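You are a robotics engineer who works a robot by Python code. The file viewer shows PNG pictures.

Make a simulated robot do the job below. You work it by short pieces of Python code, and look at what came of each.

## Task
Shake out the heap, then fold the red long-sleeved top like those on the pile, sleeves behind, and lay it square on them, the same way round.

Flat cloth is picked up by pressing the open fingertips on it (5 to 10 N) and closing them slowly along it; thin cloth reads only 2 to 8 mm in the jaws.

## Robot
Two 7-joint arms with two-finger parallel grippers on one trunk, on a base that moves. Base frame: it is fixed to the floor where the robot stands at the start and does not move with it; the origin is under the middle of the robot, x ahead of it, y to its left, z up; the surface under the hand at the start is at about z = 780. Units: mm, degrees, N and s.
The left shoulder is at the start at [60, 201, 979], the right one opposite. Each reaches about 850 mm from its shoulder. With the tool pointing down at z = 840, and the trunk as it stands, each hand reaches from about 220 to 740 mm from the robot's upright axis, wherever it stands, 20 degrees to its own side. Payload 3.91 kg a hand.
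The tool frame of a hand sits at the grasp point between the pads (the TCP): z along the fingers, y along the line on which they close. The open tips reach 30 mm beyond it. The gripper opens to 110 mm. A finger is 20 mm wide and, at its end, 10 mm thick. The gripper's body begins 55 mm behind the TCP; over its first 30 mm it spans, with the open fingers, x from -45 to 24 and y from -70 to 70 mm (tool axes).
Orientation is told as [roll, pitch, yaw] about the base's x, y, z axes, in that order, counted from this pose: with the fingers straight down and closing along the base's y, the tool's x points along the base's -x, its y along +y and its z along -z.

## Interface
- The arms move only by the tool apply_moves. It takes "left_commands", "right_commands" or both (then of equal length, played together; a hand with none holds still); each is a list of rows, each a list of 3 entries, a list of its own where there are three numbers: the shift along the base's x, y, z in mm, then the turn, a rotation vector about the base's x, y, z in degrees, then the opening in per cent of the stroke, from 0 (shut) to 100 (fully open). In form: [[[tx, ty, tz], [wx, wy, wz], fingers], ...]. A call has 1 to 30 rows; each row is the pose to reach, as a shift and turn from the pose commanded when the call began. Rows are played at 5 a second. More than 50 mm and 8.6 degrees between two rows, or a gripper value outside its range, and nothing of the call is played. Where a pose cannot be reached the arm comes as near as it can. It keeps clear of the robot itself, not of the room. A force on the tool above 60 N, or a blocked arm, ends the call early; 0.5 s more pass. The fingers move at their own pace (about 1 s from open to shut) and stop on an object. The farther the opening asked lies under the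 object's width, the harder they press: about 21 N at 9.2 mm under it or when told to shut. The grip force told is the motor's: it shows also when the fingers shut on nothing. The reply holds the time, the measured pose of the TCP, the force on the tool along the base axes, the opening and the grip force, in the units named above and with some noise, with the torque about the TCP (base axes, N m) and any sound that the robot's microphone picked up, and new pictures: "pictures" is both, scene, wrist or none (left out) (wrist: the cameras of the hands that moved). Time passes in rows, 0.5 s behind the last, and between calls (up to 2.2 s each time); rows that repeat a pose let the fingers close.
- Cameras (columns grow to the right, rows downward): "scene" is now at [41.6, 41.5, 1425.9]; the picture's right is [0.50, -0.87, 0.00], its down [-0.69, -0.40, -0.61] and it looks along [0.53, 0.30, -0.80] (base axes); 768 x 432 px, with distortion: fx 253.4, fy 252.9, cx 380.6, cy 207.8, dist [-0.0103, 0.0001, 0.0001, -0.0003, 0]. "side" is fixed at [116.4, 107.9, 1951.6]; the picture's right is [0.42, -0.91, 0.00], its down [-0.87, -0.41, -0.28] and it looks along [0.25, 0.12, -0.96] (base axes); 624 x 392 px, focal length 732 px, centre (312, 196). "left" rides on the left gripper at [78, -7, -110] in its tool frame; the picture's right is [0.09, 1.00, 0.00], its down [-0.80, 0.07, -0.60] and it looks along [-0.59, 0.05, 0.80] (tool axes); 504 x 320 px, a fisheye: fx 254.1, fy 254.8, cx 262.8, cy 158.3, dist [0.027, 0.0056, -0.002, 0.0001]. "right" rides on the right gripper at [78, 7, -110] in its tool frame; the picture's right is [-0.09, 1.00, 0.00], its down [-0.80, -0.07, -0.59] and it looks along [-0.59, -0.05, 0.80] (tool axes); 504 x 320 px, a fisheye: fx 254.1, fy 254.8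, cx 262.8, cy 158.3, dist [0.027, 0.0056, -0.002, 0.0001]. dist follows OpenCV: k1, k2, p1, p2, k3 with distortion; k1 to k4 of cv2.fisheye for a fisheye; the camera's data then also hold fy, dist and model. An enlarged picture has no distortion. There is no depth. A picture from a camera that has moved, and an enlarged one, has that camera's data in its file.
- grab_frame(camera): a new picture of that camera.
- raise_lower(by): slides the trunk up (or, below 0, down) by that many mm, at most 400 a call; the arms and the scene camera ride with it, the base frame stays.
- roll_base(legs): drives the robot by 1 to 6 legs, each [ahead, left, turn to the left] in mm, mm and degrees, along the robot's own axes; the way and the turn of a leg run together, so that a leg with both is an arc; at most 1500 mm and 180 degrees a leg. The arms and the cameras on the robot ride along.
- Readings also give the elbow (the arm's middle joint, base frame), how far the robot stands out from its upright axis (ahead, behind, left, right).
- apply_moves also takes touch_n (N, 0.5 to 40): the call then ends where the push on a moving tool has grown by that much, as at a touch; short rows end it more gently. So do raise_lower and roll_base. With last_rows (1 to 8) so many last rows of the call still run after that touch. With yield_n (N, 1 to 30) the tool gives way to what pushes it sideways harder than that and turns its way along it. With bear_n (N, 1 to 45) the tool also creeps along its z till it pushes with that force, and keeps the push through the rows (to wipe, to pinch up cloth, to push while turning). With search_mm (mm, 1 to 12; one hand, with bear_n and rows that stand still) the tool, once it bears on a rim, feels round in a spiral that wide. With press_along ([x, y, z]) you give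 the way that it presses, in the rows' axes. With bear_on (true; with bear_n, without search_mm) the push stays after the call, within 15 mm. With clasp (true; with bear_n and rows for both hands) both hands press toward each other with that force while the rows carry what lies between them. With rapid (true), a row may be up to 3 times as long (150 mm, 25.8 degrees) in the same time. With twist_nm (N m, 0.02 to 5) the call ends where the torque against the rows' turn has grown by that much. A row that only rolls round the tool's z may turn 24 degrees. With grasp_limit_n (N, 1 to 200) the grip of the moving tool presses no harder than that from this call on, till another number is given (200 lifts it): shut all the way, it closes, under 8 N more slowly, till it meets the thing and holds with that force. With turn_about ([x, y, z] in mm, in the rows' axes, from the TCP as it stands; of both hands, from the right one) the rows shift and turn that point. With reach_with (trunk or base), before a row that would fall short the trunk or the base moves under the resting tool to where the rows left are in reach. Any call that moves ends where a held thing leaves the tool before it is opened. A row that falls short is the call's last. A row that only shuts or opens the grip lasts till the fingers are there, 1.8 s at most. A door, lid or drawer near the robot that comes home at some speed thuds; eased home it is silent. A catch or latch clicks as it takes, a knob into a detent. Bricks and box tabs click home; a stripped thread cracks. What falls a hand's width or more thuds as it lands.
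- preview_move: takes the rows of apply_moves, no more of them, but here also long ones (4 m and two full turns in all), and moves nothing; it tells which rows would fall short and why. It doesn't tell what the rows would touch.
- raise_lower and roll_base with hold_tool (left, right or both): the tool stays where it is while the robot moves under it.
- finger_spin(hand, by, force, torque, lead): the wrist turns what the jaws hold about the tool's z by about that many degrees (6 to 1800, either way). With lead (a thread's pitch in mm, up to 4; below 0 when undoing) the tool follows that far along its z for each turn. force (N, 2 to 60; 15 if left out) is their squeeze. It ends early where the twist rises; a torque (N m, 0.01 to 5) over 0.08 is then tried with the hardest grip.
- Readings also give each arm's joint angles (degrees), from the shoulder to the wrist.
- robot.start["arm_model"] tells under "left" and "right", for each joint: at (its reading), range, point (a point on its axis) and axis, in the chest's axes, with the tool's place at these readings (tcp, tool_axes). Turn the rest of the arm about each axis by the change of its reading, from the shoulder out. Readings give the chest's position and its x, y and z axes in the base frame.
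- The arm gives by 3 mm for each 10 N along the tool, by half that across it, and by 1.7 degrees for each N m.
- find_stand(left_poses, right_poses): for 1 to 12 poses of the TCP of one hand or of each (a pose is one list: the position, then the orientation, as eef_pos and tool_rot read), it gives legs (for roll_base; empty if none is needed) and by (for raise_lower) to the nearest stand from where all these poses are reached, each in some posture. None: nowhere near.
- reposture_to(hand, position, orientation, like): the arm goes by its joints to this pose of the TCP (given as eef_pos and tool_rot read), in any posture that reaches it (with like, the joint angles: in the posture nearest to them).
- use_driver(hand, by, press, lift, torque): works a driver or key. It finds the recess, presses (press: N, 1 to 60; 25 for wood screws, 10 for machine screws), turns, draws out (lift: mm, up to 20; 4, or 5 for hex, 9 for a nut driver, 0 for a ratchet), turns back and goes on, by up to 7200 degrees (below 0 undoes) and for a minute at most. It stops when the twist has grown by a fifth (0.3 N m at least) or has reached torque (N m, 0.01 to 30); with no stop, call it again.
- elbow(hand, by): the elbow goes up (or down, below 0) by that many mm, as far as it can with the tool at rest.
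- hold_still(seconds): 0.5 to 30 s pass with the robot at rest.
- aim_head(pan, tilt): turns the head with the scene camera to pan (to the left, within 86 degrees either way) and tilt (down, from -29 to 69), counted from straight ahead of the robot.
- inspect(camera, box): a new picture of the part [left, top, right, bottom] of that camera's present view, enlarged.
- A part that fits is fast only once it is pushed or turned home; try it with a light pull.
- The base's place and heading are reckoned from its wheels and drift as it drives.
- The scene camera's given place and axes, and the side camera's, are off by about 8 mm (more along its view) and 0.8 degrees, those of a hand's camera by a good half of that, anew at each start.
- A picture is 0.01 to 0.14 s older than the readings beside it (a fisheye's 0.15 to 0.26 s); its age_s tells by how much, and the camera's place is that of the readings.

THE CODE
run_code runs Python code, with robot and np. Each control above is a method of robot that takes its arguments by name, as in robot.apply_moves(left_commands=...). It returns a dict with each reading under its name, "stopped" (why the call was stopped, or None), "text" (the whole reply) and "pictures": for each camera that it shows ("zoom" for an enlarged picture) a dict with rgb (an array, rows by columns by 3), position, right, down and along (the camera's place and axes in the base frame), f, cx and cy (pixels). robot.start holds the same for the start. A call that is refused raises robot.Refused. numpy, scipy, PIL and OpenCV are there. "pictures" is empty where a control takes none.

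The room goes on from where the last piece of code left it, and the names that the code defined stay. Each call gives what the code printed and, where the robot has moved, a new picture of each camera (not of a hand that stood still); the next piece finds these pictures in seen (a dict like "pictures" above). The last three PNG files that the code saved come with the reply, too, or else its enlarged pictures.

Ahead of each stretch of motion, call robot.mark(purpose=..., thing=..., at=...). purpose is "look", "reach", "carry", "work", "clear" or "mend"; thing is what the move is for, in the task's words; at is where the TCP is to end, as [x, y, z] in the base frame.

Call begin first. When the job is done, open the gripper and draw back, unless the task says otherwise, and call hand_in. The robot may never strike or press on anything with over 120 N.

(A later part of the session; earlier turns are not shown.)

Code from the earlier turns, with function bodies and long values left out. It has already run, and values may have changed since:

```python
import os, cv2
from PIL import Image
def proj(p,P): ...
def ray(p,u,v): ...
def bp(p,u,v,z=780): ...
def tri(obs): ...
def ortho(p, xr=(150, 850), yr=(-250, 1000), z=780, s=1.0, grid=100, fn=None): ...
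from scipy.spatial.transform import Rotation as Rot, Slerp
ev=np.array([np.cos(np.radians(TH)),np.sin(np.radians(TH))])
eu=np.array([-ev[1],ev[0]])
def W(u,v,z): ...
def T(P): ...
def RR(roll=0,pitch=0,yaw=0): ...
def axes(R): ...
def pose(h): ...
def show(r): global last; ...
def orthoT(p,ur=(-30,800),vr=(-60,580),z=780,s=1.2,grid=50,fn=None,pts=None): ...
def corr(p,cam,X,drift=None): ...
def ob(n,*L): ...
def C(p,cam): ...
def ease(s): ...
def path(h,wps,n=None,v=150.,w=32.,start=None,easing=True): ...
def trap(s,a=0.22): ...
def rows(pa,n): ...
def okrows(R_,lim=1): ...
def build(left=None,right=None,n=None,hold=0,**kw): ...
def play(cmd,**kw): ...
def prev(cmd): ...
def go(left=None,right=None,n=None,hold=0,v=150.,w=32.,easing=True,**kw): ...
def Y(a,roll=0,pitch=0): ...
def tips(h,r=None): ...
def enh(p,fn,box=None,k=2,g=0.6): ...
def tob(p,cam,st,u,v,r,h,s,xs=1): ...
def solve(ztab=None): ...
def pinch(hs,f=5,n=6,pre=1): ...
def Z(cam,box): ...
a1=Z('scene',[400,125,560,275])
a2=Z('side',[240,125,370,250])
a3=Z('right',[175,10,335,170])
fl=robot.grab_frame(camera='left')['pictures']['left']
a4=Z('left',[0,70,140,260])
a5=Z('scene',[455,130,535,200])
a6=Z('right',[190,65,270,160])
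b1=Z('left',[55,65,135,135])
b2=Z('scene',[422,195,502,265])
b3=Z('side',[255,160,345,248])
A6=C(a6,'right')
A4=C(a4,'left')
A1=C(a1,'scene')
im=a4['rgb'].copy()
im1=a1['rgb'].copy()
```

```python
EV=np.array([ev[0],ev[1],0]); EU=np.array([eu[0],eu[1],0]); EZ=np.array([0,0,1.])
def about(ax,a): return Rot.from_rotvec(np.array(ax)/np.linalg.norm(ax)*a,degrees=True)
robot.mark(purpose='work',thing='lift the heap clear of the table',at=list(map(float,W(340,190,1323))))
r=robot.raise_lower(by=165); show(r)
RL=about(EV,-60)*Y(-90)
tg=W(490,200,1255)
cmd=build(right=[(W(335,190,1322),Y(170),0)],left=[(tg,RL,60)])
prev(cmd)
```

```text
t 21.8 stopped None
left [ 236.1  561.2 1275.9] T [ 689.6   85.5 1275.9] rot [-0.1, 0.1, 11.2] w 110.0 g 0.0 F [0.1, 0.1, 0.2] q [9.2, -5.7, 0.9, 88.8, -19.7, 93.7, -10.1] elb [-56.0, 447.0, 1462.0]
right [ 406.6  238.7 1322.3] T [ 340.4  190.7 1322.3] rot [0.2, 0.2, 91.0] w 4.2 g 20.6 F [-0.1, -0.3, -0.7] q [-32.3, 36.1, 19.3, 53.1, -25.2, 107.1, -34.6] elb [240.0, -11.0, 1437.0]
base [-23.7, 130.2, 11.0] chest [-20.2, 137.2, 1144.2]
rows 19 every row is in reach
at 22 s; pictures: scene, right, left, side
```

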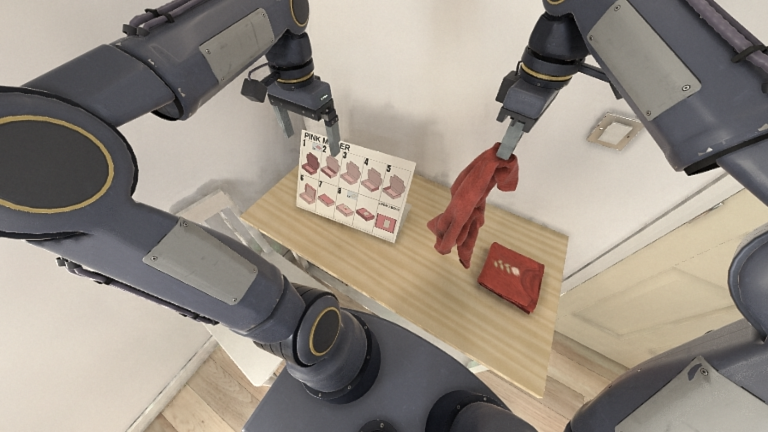

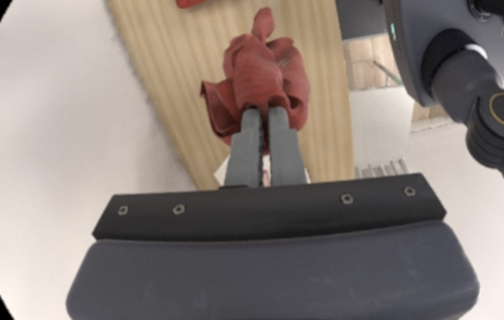

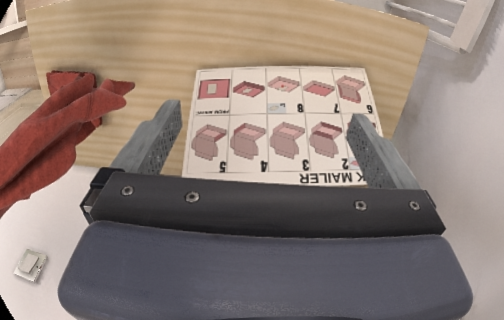

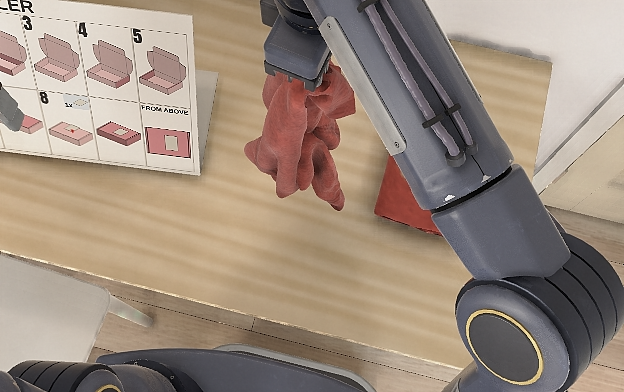

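```python
robot.mark(purpose='reach',thing='second hem corner of the red top',at=list(map(float,tg)))
r=play(cmd)
```

```text
t 26.7 stopped None
left [ 386.   386.1 1256.4] T [ 489.   198.9 1256.4] rot [-0.2, -59.8, -78.6] w 60.3 g 0.0 F [-1.0, 0.0, -1.1] q [7.0, 15.0, -2.0, 88.9, 39.9, 85.0, -105.8] elb [60.0, 482.0, 1448.0]
right [ 406.8  233.4 1322.9] T [ 335.1  189.9 1322.9] rot [-0.2, -0.2, -178.8] w 4.0 g 21.0 F [0.1, 0.0, -0.8] q [-24.3, 37.4, 35.4, 54.2, -33.3, 109.1, -120.1] elb [262.0, -26.0, 1426.0]
base [-23.7, 130.2, 11.0] chest [-19.8, 137.0, 1144.2]
["left joints allow a turn about the tool's z of: [70.0, -280.0]", "right joints allow a turn about the tool's z of: [310.0, -60.0]"]
at 27 s; pictures: scene, right, left, side
```

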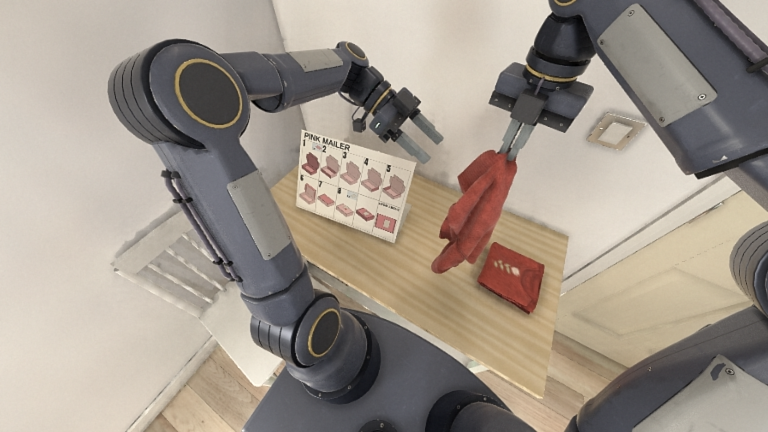

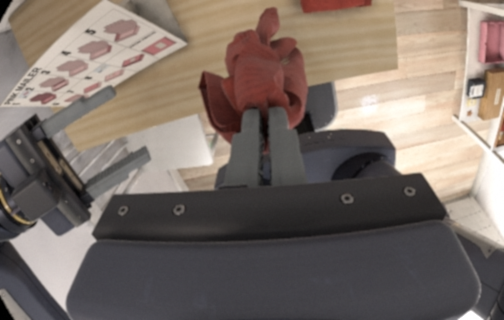

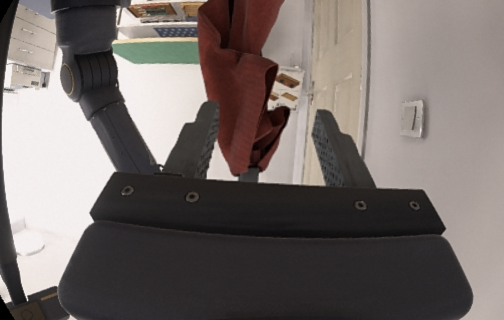

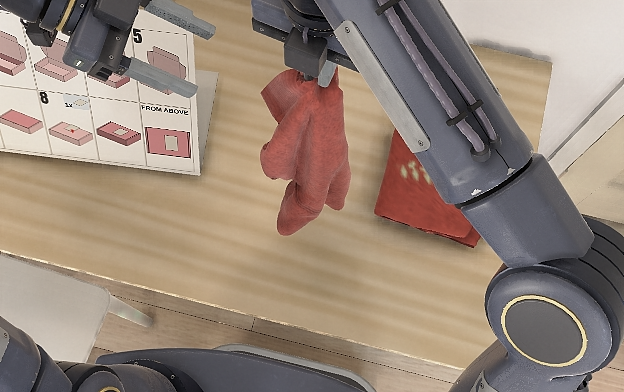

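```python
c1=Z('left',[180,10,330,190]); c2=Z('side',[245,50,345,140]); c3=Z('scene',[445,135,530,215]); c4=Z('right',[185,55,275,160])
def sheet(ps,fn,h=None,gam=1.0):
    ims=[p['rgb'] for p in ps]; H=max(i.shape[0] for i in ims)
    im=np.hstack([np.pad(i,((0,H-i.shape[0]),(0,0),(0,0))) for i in ims])
    im=(255*(im/255.)**gam).astype(np.uint8)
    Image.fromarray(im).save(fn)
sheet([c1,c4],'a.png',gam=0.7); sheet([c2],'b.png'); sheet([c3],'c.png')
```

```text
at 27 s; pictures: a.png, b.png, c.png
```

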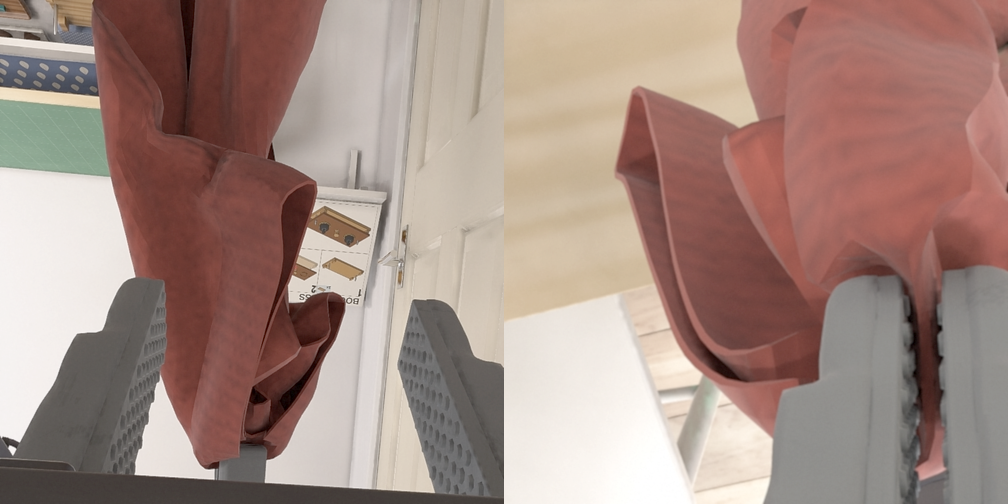

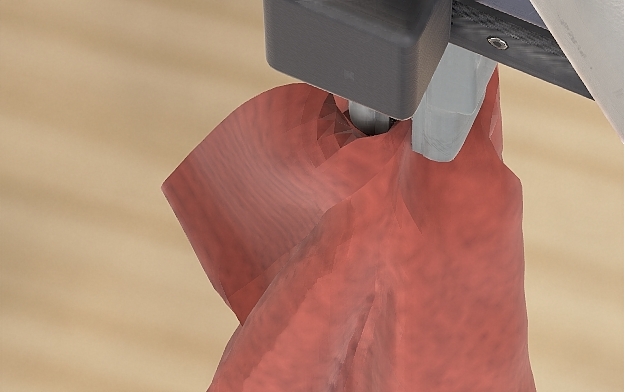

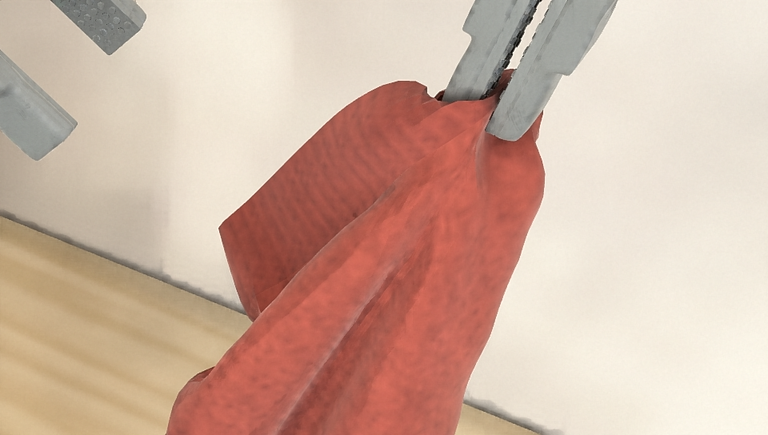

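```python
L1=C(c1,'left');L2=C(c2,'side');L3=C(c3,'scene');L4=C(c4,'right')
def t3(n,*o):
    X,e=tri(o); print(n,T(X),np.round(e,1)); return X
k1=t3('corner',(L1,317,183),(L4,133,87))
k2=t3('kink',(L1,283,203),(L4,112,175))
k3=t3('ss',(L2,162,187),(L3,219,228))
t3('kink all',(L1,283,203),(L4,112,175),(L2,162,187),(L3,219,228))
t3('band seam',(L1,226,151),(L3,250,318),(L2,236,312))
t3('top',(L1,238,457),(L3,415,81),(L2,300,84))
t3('up',(L1,255,365),(L4,215,378))
for P in (k1,k2): print(proj(L2,P),proj(L3,P))
print(proj(L1,tips('left')),proj(L3,tips('left')),proj(L3,tips('right')),proj(L2,tips('right')),proj(L1,tips('right')))
```

```text
corner [ 395.1  209.4 1189.1] [0.1 0.1]
kink [ 403.8  196.6 1199.2] [1.1 1.1]
ss [ 403.3  201.  1194. ] [0.6 0.6]
kink all [ 402.9  197.1 1199.2] [0.7 1.7 2.  1. ]
band seam [ 378.6  177.4 1177.3] [2.  1.1 1.3]
top [ 360.5  188.8 1295.4] [0.6 0.8 1.1]
up [ 377.6  183.9 1259.8] [9.5 9.5]
[199.90912693 172.2943071 ] [244.30729113 231.97652712]
[152.02142543 192.55426703] [218.45576501 226.07722859]
[[169.80394069 335.69885422]
 [168.91000968 285.90320407]
 [397.99429377 353.10816854]
 [409.21358978 305.15665419]] [[ 77.37117875 123.85611132]
 [ 54.1850399  142.39986195]
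 [139.09869427  31.82035426]
 [115.93817285  51.27617111]] [[478.37226632 118.4108977 ]
 [496.44952327  95.78209964]
 [490.63920043 124.05061203]
 [508.59385877 101.25691661]] [[389.21920664 137.47728562]
 [414.09208298  85.85715433]
 [405.46379104 144.08061624]
 [430.26866302  92.39639677]] [[228.36936022 442.57367125]
 [258.08533855 443.76247483]
 [227.17354573 441.18570286]
 [256.51373661 442.37341552]]
at 27 s; pictures: none, as the robot has not moved
```

```python
RG=about(EZ,-25)*about(EV,-65)*Y(-90); dz=axes(RG)[:,2]
tip=W(379,188,1196); tg=tip-30*dz
cmd=build(left=[(tg-45*dz,RG,48),(tg,RG,46)],v=70)
prev(cmd)
robot.mark(purpose='reach',thing='second hem corner of the red top',at=list(map(float,tg)))
r=play(cmd)
d1=Z('left',[190,40,340,190]); d2=Z('right',[170,45,285,160]); d3=Z('scene',[430,135,530,215])
sheet([d1,d2],'a.png',gam=0.7); sheet([d3],'b.png')
```

```text
rows 9 every row is in reach
t 29.1 stopped None
left [ 403.1  302.3 1208.4] T [ 403.4  199.5 1208.4] rot [-0.4, -65.4, -103.7] w 45.3 g 0.1 F [-1.0, 0.4, -1.1] q [2.5, 32.5, 5.1, 81.7, 37.5, 92.8, -115.1] elb [156.0, 483.0, 1410.0]
right [ 407.   233.2 1322.9] T [ 334.9  190.  1322.9] rot [-0.2, -0.2, -178.9] w 4.0 g 20.4 F [0.0, 0.1, -0.7] q [-24.3, 37.3, 35.4, 54.2, -33.3, 109.1, -120.0] elb [262.0, -27.0, 1426.0]
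base [-23.7, 130.2, 11.0] chest [-19.4, 136.9, 1144.2]
["left joints allow a turn about the tool's z of: [60.0, -300.0]"]
at 29 s; pictures: scene, left, side, a.png, b.png
```

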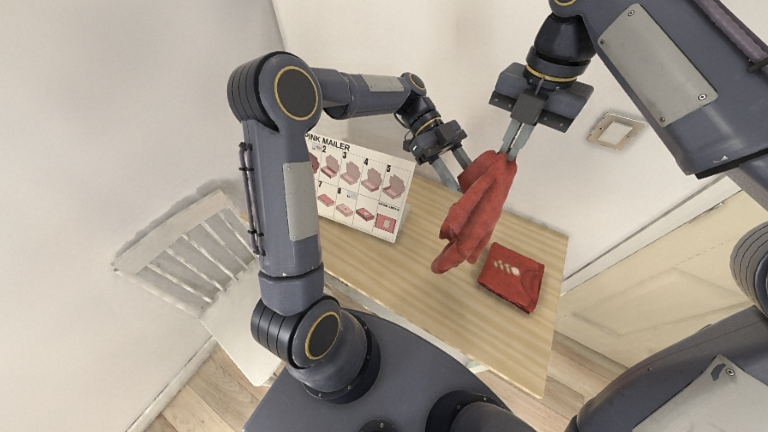

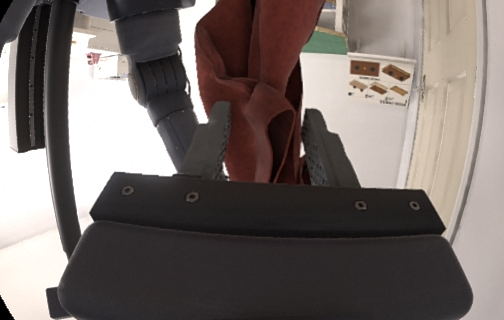

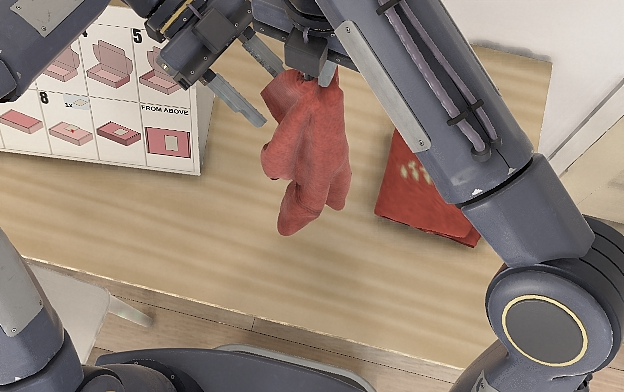

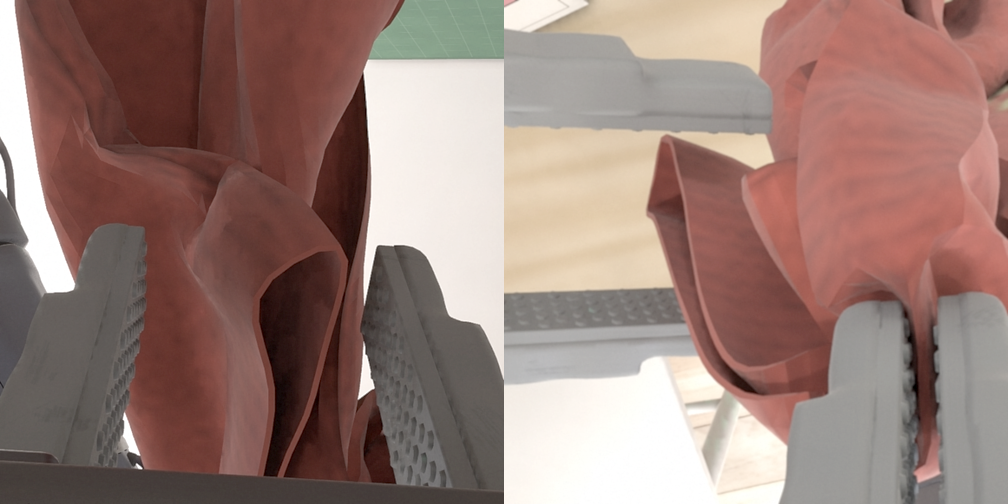

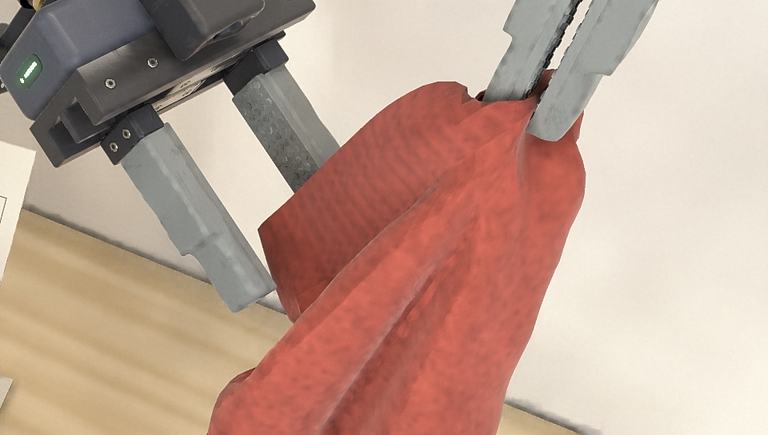

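```python
def grip(**kw):
    n=kw.pop('n',1)
    return play({h+'_commands':[[[0,0,0],[0,0,0],round(g/1.1,1)]]*n for h,g in kw.items()})
robot.mark(purpose='work',thing='grip the second hem corner of the red top',at=list(map(float,pose('left')[0])))
r=grip(left=0,n=2)
RLh=about(EV,-10)*Y(-90); RRp=about(EV,60)*Y(90)
cmd=build(left=[(None,None,0,0.5),(W(440,195,1290),about(EV,-40)*Y(-98),0,1.2),(W(440,195,1370),RLh,0,1.2)],
          right=[(W(333,190,1328),None,50,0.5),(W(275,190,1320),about(EV,20)*Y(140),55,1.1),(W(250,190,1230),RRp,55,1.3)])
prev(cmd)
```

```text
t 30.5 stopped None
left [ 402.8  301.9 1208.3] T [ 403.1  199.1 1208.3] rot [0.0, -65.2, -104.0] w 2.6 g 20.9 F [-0.9, 0.6, -1.4] q [2.4, 32.4, 5.1, 81.8, 37.3, 92.6, -115.2] elb [155.0, 483.0, 1410.0]
right [ 406.9  233.2 1323. ] T [ 334.9  189.9 1323. ] rot [-0.2, -0.2, -178.8] w 4.0 g 20.8 F [0.0, -0.2, -0.8] q [-24.3, 37.3, 35.4, 54.3, -33.3, 109.1, -120.0] elb [262.0, -27.0, 1426.0]
base [-23.7, 130.2, 11.0] chest [-19.4, 136.9, 1144.2]
["left joints allow a turn about the tool's z of: [60.0, -300.0]"]
rows 22 every row is in reach
at 31 s; pictures: scene, left, side
```

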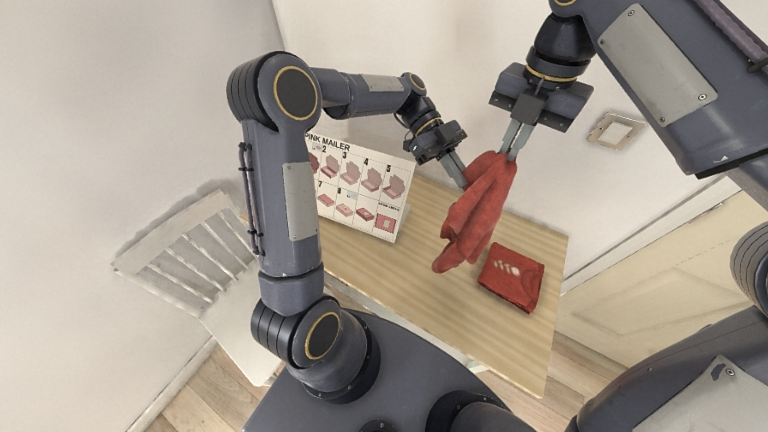

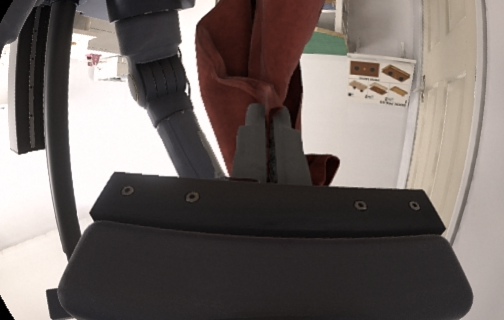

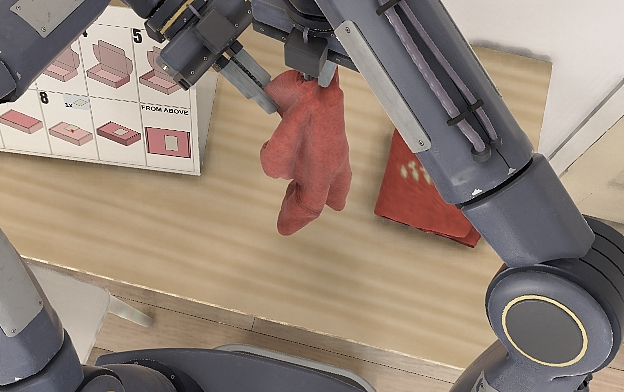

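```python
cmd=build(left=[(W(452,192,1316),about(EV,-28)*Y(-90),0,1.9),(W(452,192,1322),about(EV,-24)*Y(-90),0,0.7),(W(440,195,1375),RLh,0,1.6)],
          right=[(W(322,190,1322),about(EV,15)*Y(115),0,1.9),(W(312,190,1328),about(EV,22)*Y(102),55,0.7),(W(255,190,1235),RRp,55,1.6)],n=24)
prev(cmd)
robot.mark(purpose='work',thing='hand the red top over to take its other hem corner',at=list(map(float,W(440,195,1375))))
r=play(cmd)
```

```text
rows 24 every row is in reach
t 36.8 stopped None
left [ 391.   337.5 1375.6] T [ 440.3  194.4 1375.6] rot [0.0, -10.4, -79.1] w 2.6 g 21.3 F [-0.2, 0.0, -0.8] q [-25.8, 21.7, 1.5, 54.0, -9.6, 108.5, -65.8] elb [97.0, 422.0, 1458.0]
right [ 421.4  154.3 1235.2] T [ 254.7  189.  1235.2] rot [0.1, -59.7, 101.1] w 55.0 g 0.1 F [-0.9, 0.1, 0.4] q [20.0, 17.7, 29.8, 98.3, 34.3, 64.4, -96.5] elb [198.0, -172.0, 1435.0]
base [-23.7, 130.2, 11.0] chest [-19.8, 136.0, 1144.2]
["left joints allow a turn about the tool's z of: [110.0, -250.0]", "right joints allow a turn about the tool's z of: [280.0, -150.0]"]
at 37 s; pictures: scene, right, left, side
```

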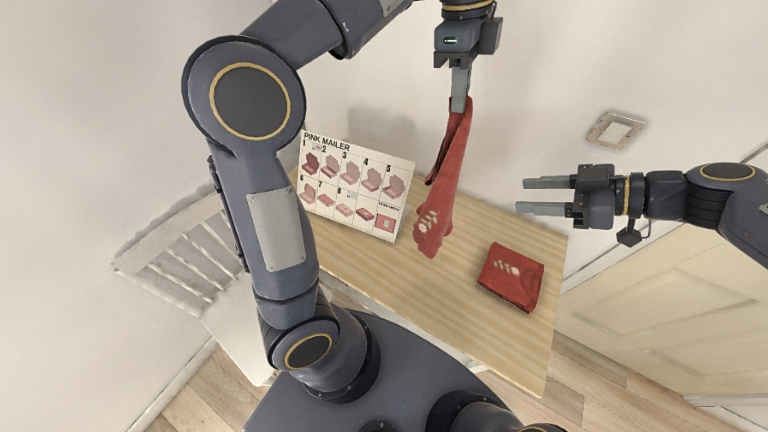

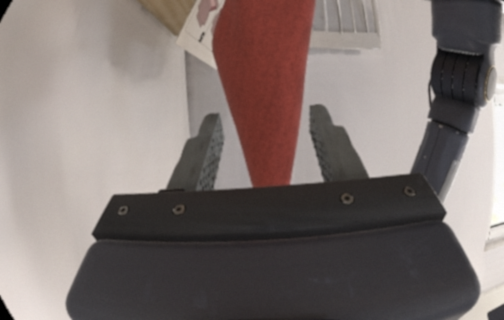

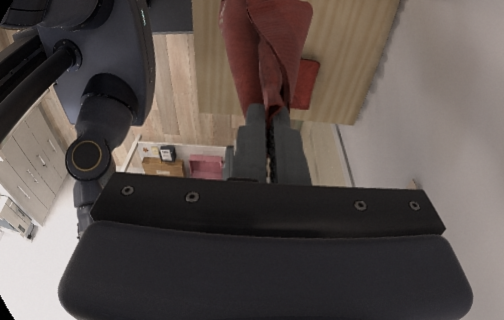

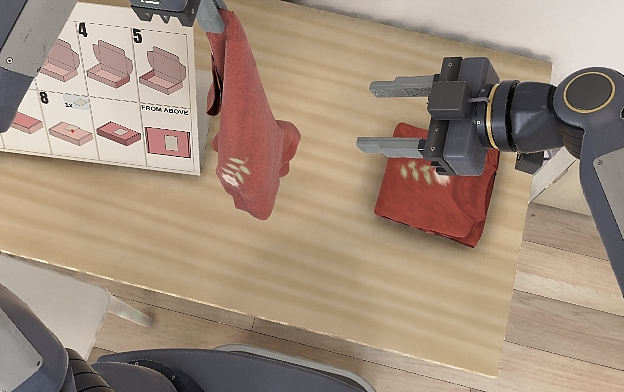

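```python
e1=Z('left',[190,0,340,150]); e2=Z('side',[165,0,335,225]); e3=Z('scene',[385,85,505,265]); e4=Z('right',[160,0,360,200])
sheet([e1,e4],'a.png',gam=0.7); sheet([e2],'b.png'); sheet([e3],'c.png')
```

```text
at 39 s; pictures: a.png, b.png, c.png
```

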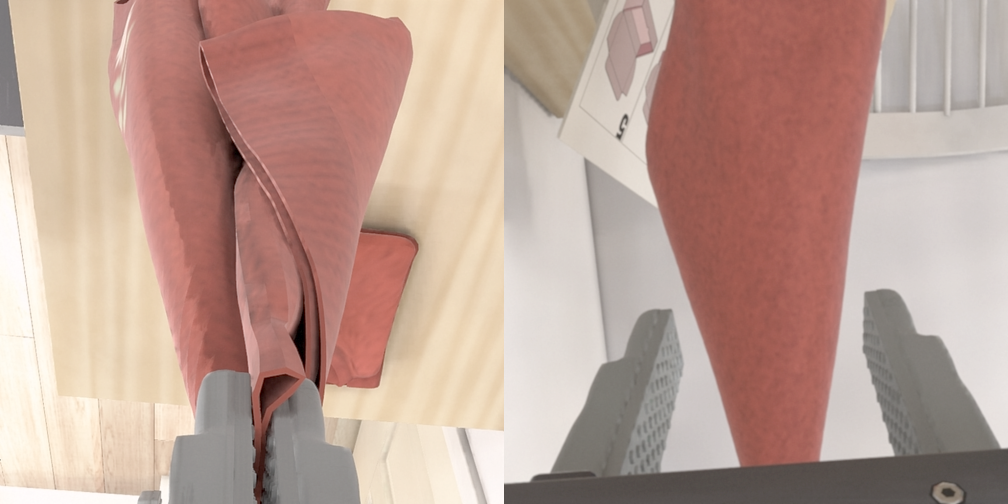

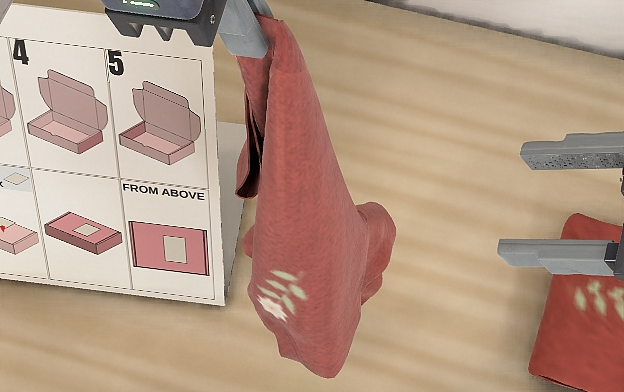

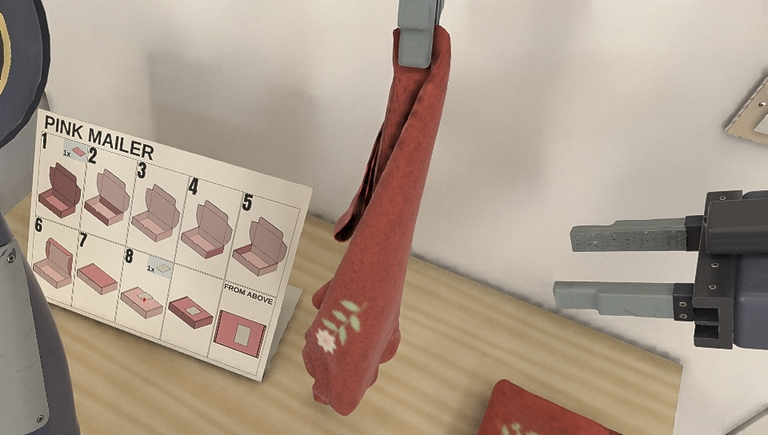

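```python
L1=C(e1,'left');L2=C(e2,'side');L3=C(e3,'scene')
k1=t3('corner',(L1,200,43),(L2,238,195),(L3,337,239))
im2=e2['rgb'].copy(); im3=e3['rgb'].copy()
for (u,v),col in (((200,43),(0,255,0)),((292,14),(0,0,255)),((400,18),(255,255,0)),((243,150),(0,255,255))):
    for z in range(1080,1280,20):
        P=bp(L1,u,v,z)
        for I,cam in ((im2,L2),(im3,L3)):
            q=proj(cam,P); cv2.circle(I,(int(q[0]),int(q[1])),1,col,-1)
        if z%40==0: print((u,v),T(P))
t3('flower',(L2,271,306),(L3,326,341))
Image.fromarray(im2[60:280,180:340]).resize((640,880),Image.BICUBIC).save('a.png'); Image.fromarray(im3[90:300,290:450]).resize((640,840),Image.BICUBIC).save('b.png')
```

```text
corner [ 459.3  171.6 1170.6] [1.2 1.5 1.1]
(200, 43) [ 437.8  166.  1080. ]
(200, 43) [ 447.6  168.  1120. ]
(200, 43) [ 457.3  170.  1160. ]
(200, 43) [ 467.1  172.  1200. ]
(200, 43) [ 476.8  174.1 1240. ]
(292, 14) [ 452.5  207.3 1080. ]
(292, 14) [ 460.7  205.1 1120. ]
(292, 14) [ 469.   202.9 1160. ]
(292, 14) [ 477.3  200.7 1200. ]
(292, 14) [ 485.5  198.6 1240. ]
(400, 18) [ 454.9  256.3 1080. ]
(400, 18) [ 463.   249.2 1120. ]
(400, 18) [ 471.  242. 1160.]
(400, 18) [ 479.   234.9 1200. ]
(400, 18) [ 487.   227.7 1240. ]
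(243, 150) [ 392.7  189.5 1080. ]
(243, 150) [ 407.   189.2 1120. ]
(243, 150) [ 421.4  188.8 1160. ]
(243, 150) [ 435.7  188.4 1200. ]
(243, 150) [ 450.   188.1 1240. ]
flower [ 437.7  134.4 1065.1] [0.4 0.4]
at 39 s; pictures: a.png, b.png
```

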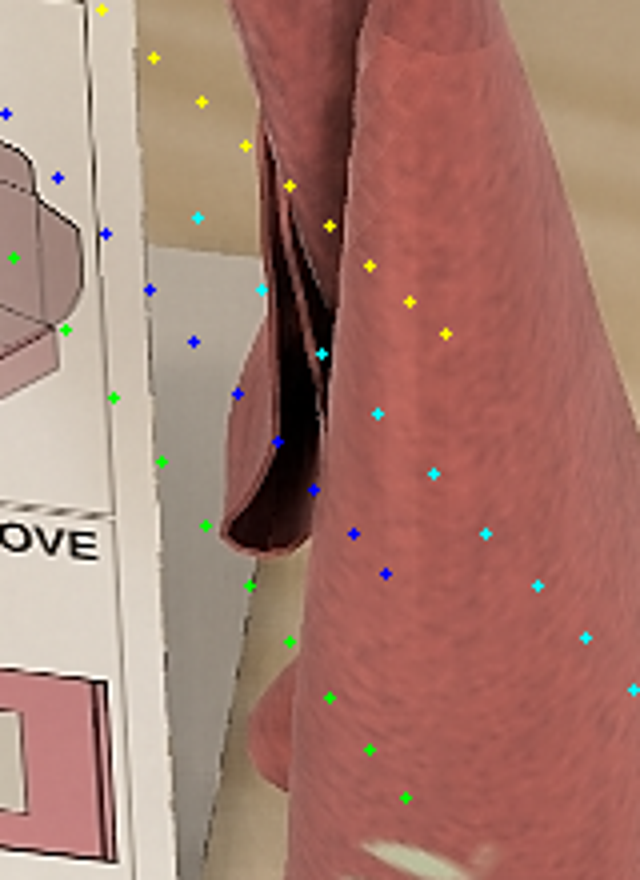

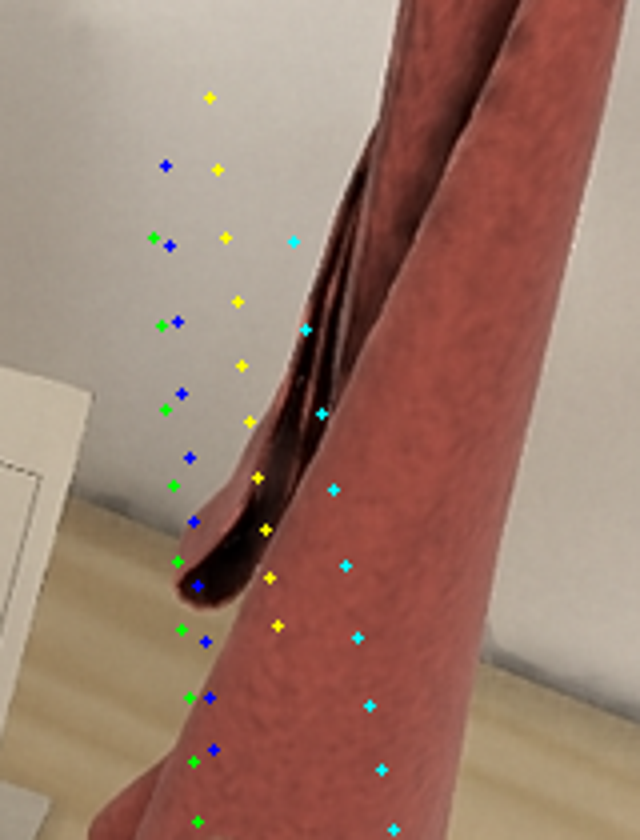

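```python
RG=about(EZ,-27)*about(EV,70)*Y(90); dz=axes(RG)[:,2]
tip=W(431,167,1182)-70*dz; tg=tip-30*dz
RL2=about(EZ,50)*RLh
ltip=pose('left')[0]+30*axes(pose('left')[1])[:,2]
cmd=build(left=[(ltip-30*axes(RL2)[:,2],RL2,0)],right=[(W(300,115,1225),about(EZ,-15)*about(EV,66)*Y(90),48),(tg,RG,44)],v=100,w=28)
prev(cmd)
robot.mark(purpose='reach',thing='free hem corner of the red top',at=list(map(float,tg)))
r=play(cmd)
```

```text
rows 11 every row is in reach
t 44.1 stopped None
left [ 387.4  335.3 1375.7] T [ 438.8  190.4 1375.7] rot [0.0, -9.5, -29.0] w 2.6 g 21.1 F [-0.1, 0.0, -0.5] q [-34.2, 17.9, -5.4, 60.2, -14.4, 101.8, -15.4] elb [72.0, 416.0, 1467.0]
right [ 340.2  233.3 1215.1] T [ 347.8  124.5 1215.1] rot [0.2, -70.1, 73.9] w 43.1 g 0.0 F [-0.9, 0.4, 0.2] q [14.3, 6.1, 40.4, 130.9, 96.2, 22.0, -131.6] elb [134.0, -165.0, 1457.0]
base [-23.7, 130.2, 11.0] chest [-20.2, 136.0, 1144.2]
["left joints allow a turn about the tool's z of: [160.0, -200.0]", "right joints allow a turn about the tool's z of: [300.0, -40.0]"]
at 44 s; pictures: scene, right, left, side
```

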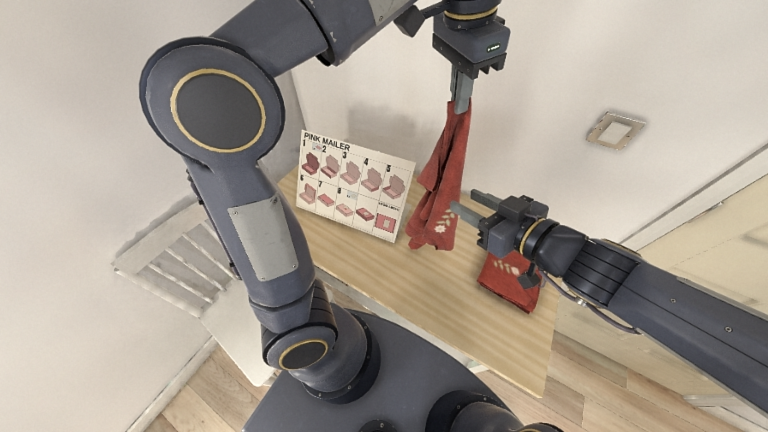

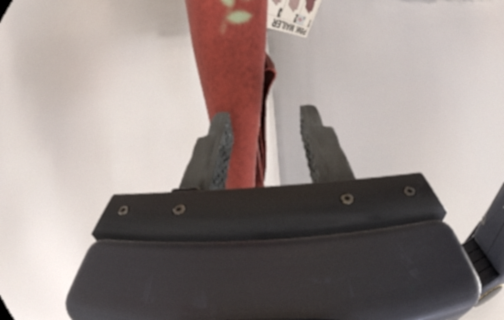

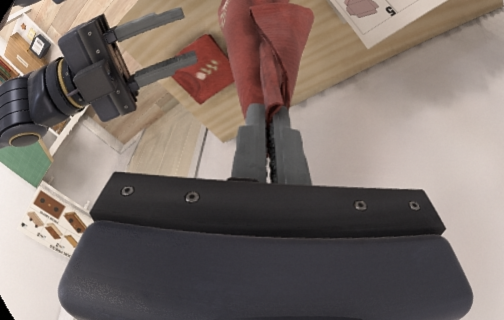

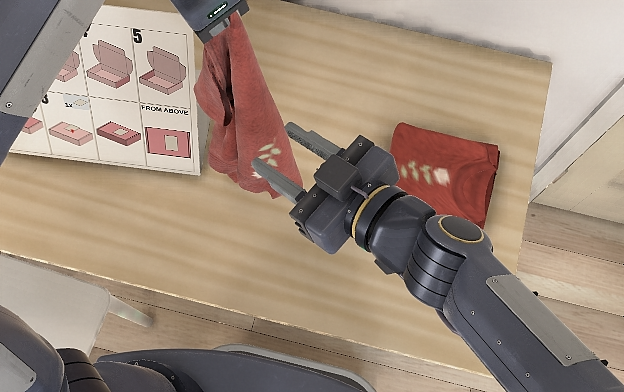

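```python
f1=Z('left',[195,0,335,140]); f2=Z('side',[170,20,300,150]); f3=Z('scene',[395,120,485,220]); f4=Z('right',[200,20,330,150])
sheet([f1,f4],'a.png',gam=0.7); sheet([f2],'b.png',gam=0.8); sheet([f3],'c.png',gam=0.8)
```

```text
at 45 s; pictures: a.png, b.png, c.png
```

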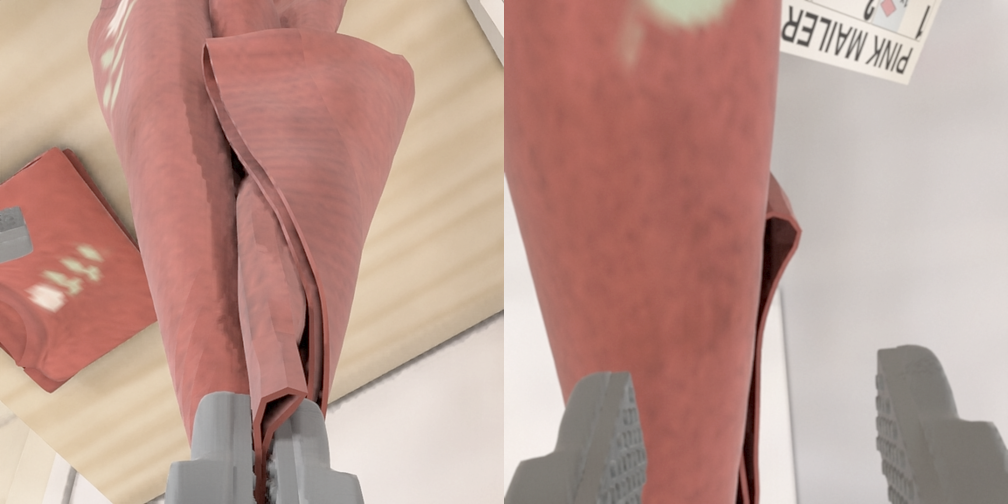

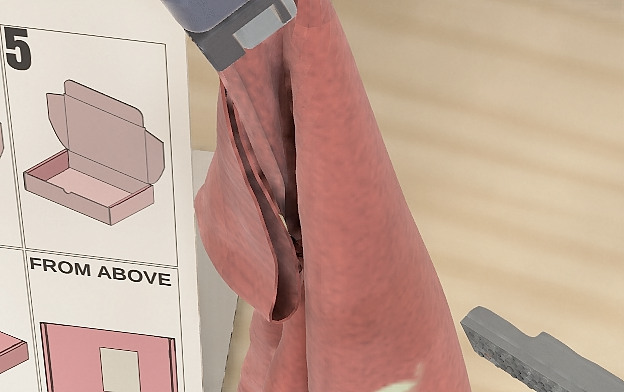

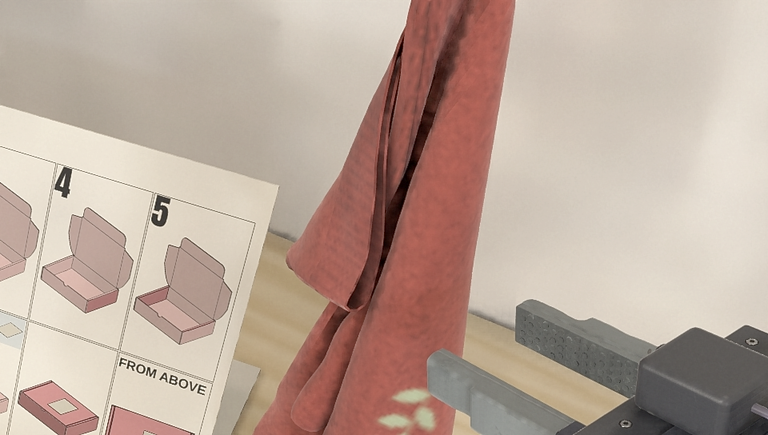

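```python
L1=C(f1,'left');L2=C(f2,'side');L3=C(f3,'scene');L4=C(f4,'right')
k1=t3('corner outer',(L1,205,42),(L2,271,316),(L3,347,305),(L4,297,230))
t3('seam low',(L2,283,320),(L3,355,309),(L4,285,212))
t3('far bend',(L1,412,65),(L2,197,205),(L3,287,262))
def sil(L,pts,z):
    # silhouette point at height z, as seen from L: returns rays' plan lines
    for u,v in pts: print('  ',T(bp(L,u,v,z)),'from',T(L['position']))
print('inner layer'); 
for z in (1172,1185): print(z,T(bp(L2,299,300,z)),T(bp(L3,372,285,z)))
print('fold left flank')
for z in (1160,1180,1200):
    print(z,'side',[T(bp(L2,305,v,z)) for v in (300,340)],'scene',[T(bp(L3,u,v,z)) for u,v in ((385,265),(365,315))],'left',[T(bp(L1,u,v,z)) for u,v in ((215,110),(222,140))])
print('right cam flank',[T(L4['position']+ray(L4,258,260)*d) for d in (130,160,190)])
print('left cam outer flank',[T(bp(L1,110,135,z)) for z in (1160,1200)])
print(proj(L3,tips('right')),proj(L2,tips('right')))
```

```text
corner outer [ 439.3  158.8 1173.2] [0.9 1.9 1.1 0.4]
seam low [ 436.   160.8 1169. ] [1.1 0.  1.1]
far bend [ 493.2  219.5 1119.5] [1.2 1.  0.7]
inner layer
1172 [ 431.2  170.  1172. ] [ 434.3  177.3 1172. ]
1185 [ 428.5  165.2 1185. ] [ 431.8  165.1 1185. ]
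fold left flank
1160 side [array([ 431.5,  175. , 1160. ]), array([ 427.1,  159.2, 1160. ])] scene [array([ 436. ,  205.2, 1160. ]), array([ 431.8,  167.7, 1160. ])] left [array([ 426.3,  179.2, 1160. ]), array([ 422.3,  188.8, 1160. ])]
1180 side [array([ 427.4,  167.6, 1180. ]), array([ 423. ,  152.1, 1180. ])] scene [array([ 432.3,  185.6, 1180. ]), array([ 428.3,  149.9, 1180. ])] left [array([ 430.4,  175. , 1180. ]), array([ 426.7,  184.1, 1180. ])]
1200 side [array([ 423.2,  160.2, 1200. ]), array([ 419. ,  145.1, 1200. ])] scene [array([ 428.6,  166. , 1200. ]), array([ 424.8,  132.1, 1200. ])] left [array([ 434.6,  170.9, 1200. ]), array([ 431.1,  179.4, 1200. ])]
right cam flank [array([ 348.3,  121.1, 1181.2]), array([ 374.7,  135.3, 1180.6]), array([ 401.1,  149.5, 1180. ])]
left cam outer flank [array([ 388.8,  163.1, 1160. ]), array([ 401.8,  156.9, 1200. ])]
[[515.94300473 311.66888595]
 [515.13174576 337.4338983 ]
 [444.23600799 352.49388938]
 [444.60323021 378.34389696]] [[455.39825118 330.5783512 ]
 [466.42189436 351.9437754 ]
 [374.78518732 416.26443939]
 [387.13316162 436.61091648]]
at 45 s; pictures: none, as the robot has not moved
```

```python
pl,rl=pose('left'); cpt=W(434,164,1175)
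Q=about(EZ,32); pl2=cpt+Q.apply(pl-cpt); pl2[2]=pl[2]
RG=about(EZ,-28)*about(EV,70)*Y(90); dz=axes(RG)[:,2]; ay=axes(RG)[:,1]
print(T(W(0,0,0)+ay*100))
crev=cpt+Q.apply(W(430,167,1180)-cpt)
tip=crev+17*ay-30*dz; tg=tip-30*dz
cmd=build(left=[(pl2,Q*rl,0)],right=[(tg,RG,34)],v=60,w=22)
prev(cmd)
robot.mark(purpose='reach',thing='free hem corner of the red top',at=list(map(float,tg)))
r=play(cmd)
```

```text
[ 46.9 -88.3   0. ]
rows 9 every row is in reach
t 47.4 stopped None
left [ 378.5  347.3 1375.8] T [ 452.3  184.  1375.8] rot [0.2, -9.8, 3.1] w 2.6 g 21.4 F [0.1, -0.2, -0.3] q [-41.6, 16.1, -13.5, 63.1, -17.8, 100.8, 15.4] elb [56.0, 411.0, 1470.0]
right [ 334.3  275.1 1200.7] T [ 390.   126.8 1200.7] rot [0.2, -70.3, 72.6] w 34.1 g 0.2 F [-1.0, 0.4, 0.4] q [-1.5, 13.9, 33.2, 130.2, 131.1, 17.0, -163.8] elb [177.0, -143.0, 1453.0]
base [-23.7, 130.2, 11.0] chest [-20.3, 136.2, 1143.6]
["left joints allow a turn about the tool's z of: [190.0, -160.0]", "right joints allow a turn about the tool's z of: [360.0, -20.0]"]
at 47 s; pictures: scene, right, left, side
```

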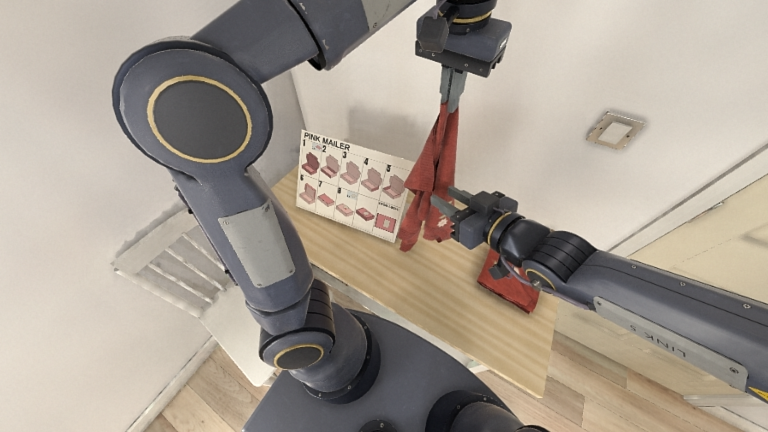

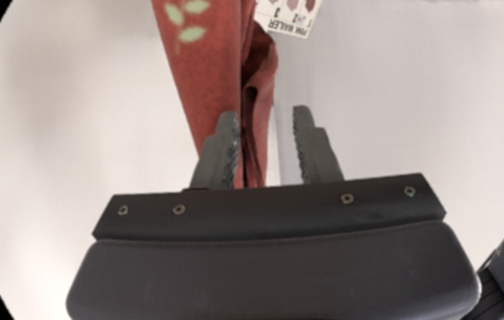

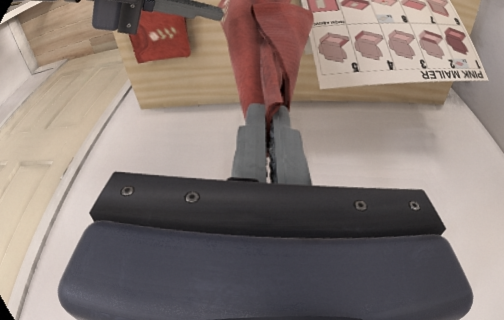

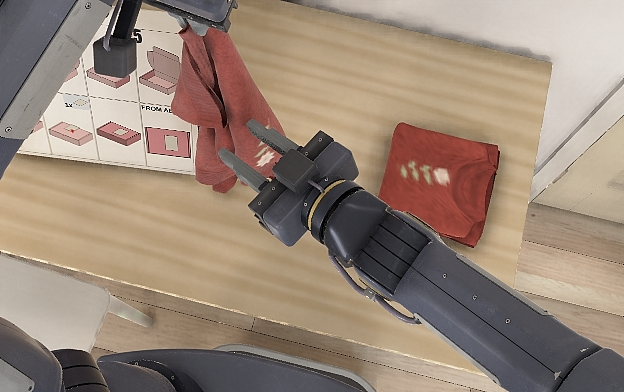

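```python
f1=Z('left',[170,0,310,140]); f2=Z('side',[170,45,300,175]); f3=Z('scene',[395,135,485,225]); f4=Z('right',[200,25,330,155])
sheet([f1,f4],'a.png',gam=0.7); sheet([f2],'b.png',gam=0.8); sheet([f3],'c.png',gam=0.8)
```

```text
at 50 s; pictures: a.png, b.png, c.png
```

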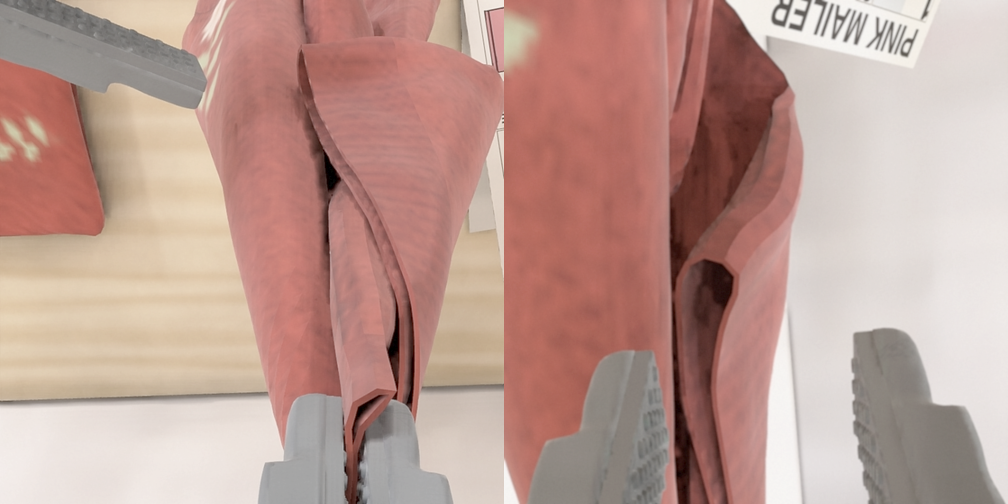

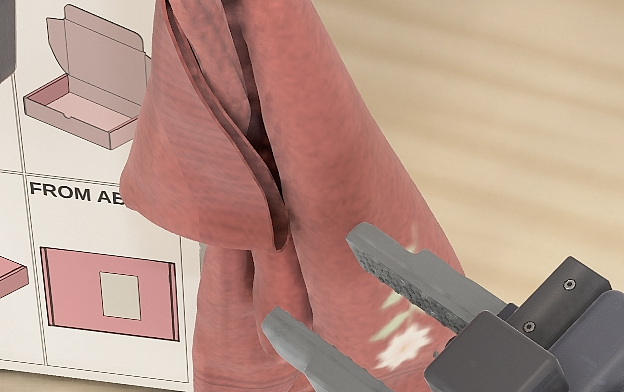

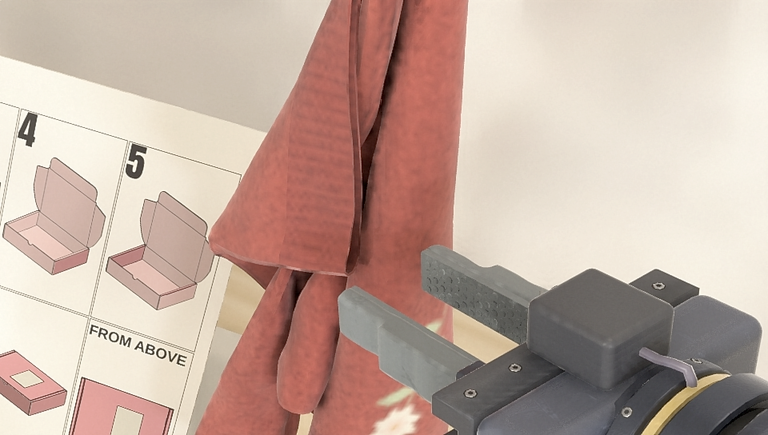

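```python
L1=C(f1,'left');L2=C(f2,'side');L3=C(f3,'scene');L4=C(f4,'right')
def inT(h,P):
    p,r_=pose(h); return np.round(axes(r_).T@(np.asarray(P)-p),1)
k1=t3('corner outer',(L1,302,44),(L2,277,251),(L3,347,275),(L4,233,277)); print(inT('right',k1))
k2=t3('band seam',(L1,381,40),(L3,277,268)); print(inT('right',k2),proj(L4,k2))
D=np.linalg.norm(k1-L4['position'])
for n,(u,v) in dict(inner=(171,295),inner_up=(174,350),outer_up=(214,350),seam=(200,254),fold=(164,300),valley=(200,200)).items():
    print(n,[inT('right',L4['position']+ray(L4,u,v)*d) for d in (D-10,D,D+10)])
print(proj(L4,tips('right')))
```

```text
corner outer [ 436.7  156.1 1172.1] [0.6 1.5 1.4 0.7]
[ 8.3 -3.7 61.5]
band seam [ 467.2  159.2 1153.7] [2.7 2.7]
[16.2  7.9 94.3] [281.71337368 182.44658658]
inner [array([  9.5, -15.3,  50.1]), array([  5.9, -16.5,  59.3]), array([  2.2, -17.7,  68.6])]
inner_up [array([ -0. , -15.8,  45.9]), array([ -4.3, -17. ,  54.9]), array([ -8.5, -18.3,  63.9])]
outer_up [array([-1. , -8. , 46.3]), array([-5.3, -8.8, 55.3]), array([-9.5, -9.6, 64.3])]
seam [array([15.9, -9. , 53.2]), array([12.6, -9.8, 62.6]), array([  9.3, -10.7,  72. ])]
fold [array([  8.8, -16.7,  49.6]), array([  5.1, -18. ,  58.8]), array([  1.4, -19.3,  68. ])]
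valley [array([25.1, -8. , 56.2]), array([22.4, -8.7, 65.8]), array([19.6, -9.5, 75.4])]
[[166.76905298 422.19048224]
 [155.12870853 353.76311328]
 [350.30074866 407.24449559]
 [348.33390422 337.07648822]]
at 50 s; pictures: none, as the robot has not moved
```

```python
p,r_=pose('right'); A=axes(r_)
tg=p+A@np.array([4,-1.5,64])
cmd=build(right=[(p+A@np.array([3,-2.5,25]),r_,34),(tg,r_,34)],n=5)
prev(cmd)
robot.mark(purpose='reach',thing='free hem corner of the red top',at=list(map(float,tg)))
r=play(cmd)
f1=Z('left',[170,0,310,140]); f2=Z('side',[150,25,280,155]); f3=Z('scene',[385,135,475,225]); f4=Z('right',[195,40,335,180])
sheet([f1,f4],'a.png',gam=0.7); sheet([f2],'b.png',gam=0.8); sheet([f3],'c.png',gam=0.8)
```

```text
rows 5 every row is in reach
t 51.4 stopped None
left [ 378.5  347.4 1375.7] T [ 452.4  184.  1375.7] rot [0.2, -9.8, 3.0] w 2.6 g 21.5 F [0.3, -0.2, -0.6] q [-41.6, 16.0, -13.5, 63.3, -17.8, 100.8, 15.4] elb [56.0, 411.0, 1471.0]
right [ 353.5  330.9 1175.5] T [ 441.1  156.3 1175.5] rot [0.2, -70.3, 72.7] w 34.1 g 0.0 F [-0.9, 0.2, 0.6] q [-27.2, 24.9, 9.0, 123.1, 141.2, 22.9, -171.1] elb [209.0, -69.0, 1455.0]
base [-23.7, 130.2, 11.0] chest [-20.1, 136.4, 1144.1]
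["right joints allow a turn about the tool's z of: [360.0, -70.0]"]
at 51 s; pictures: scene, right, side, a.png, b.png, c.png
```

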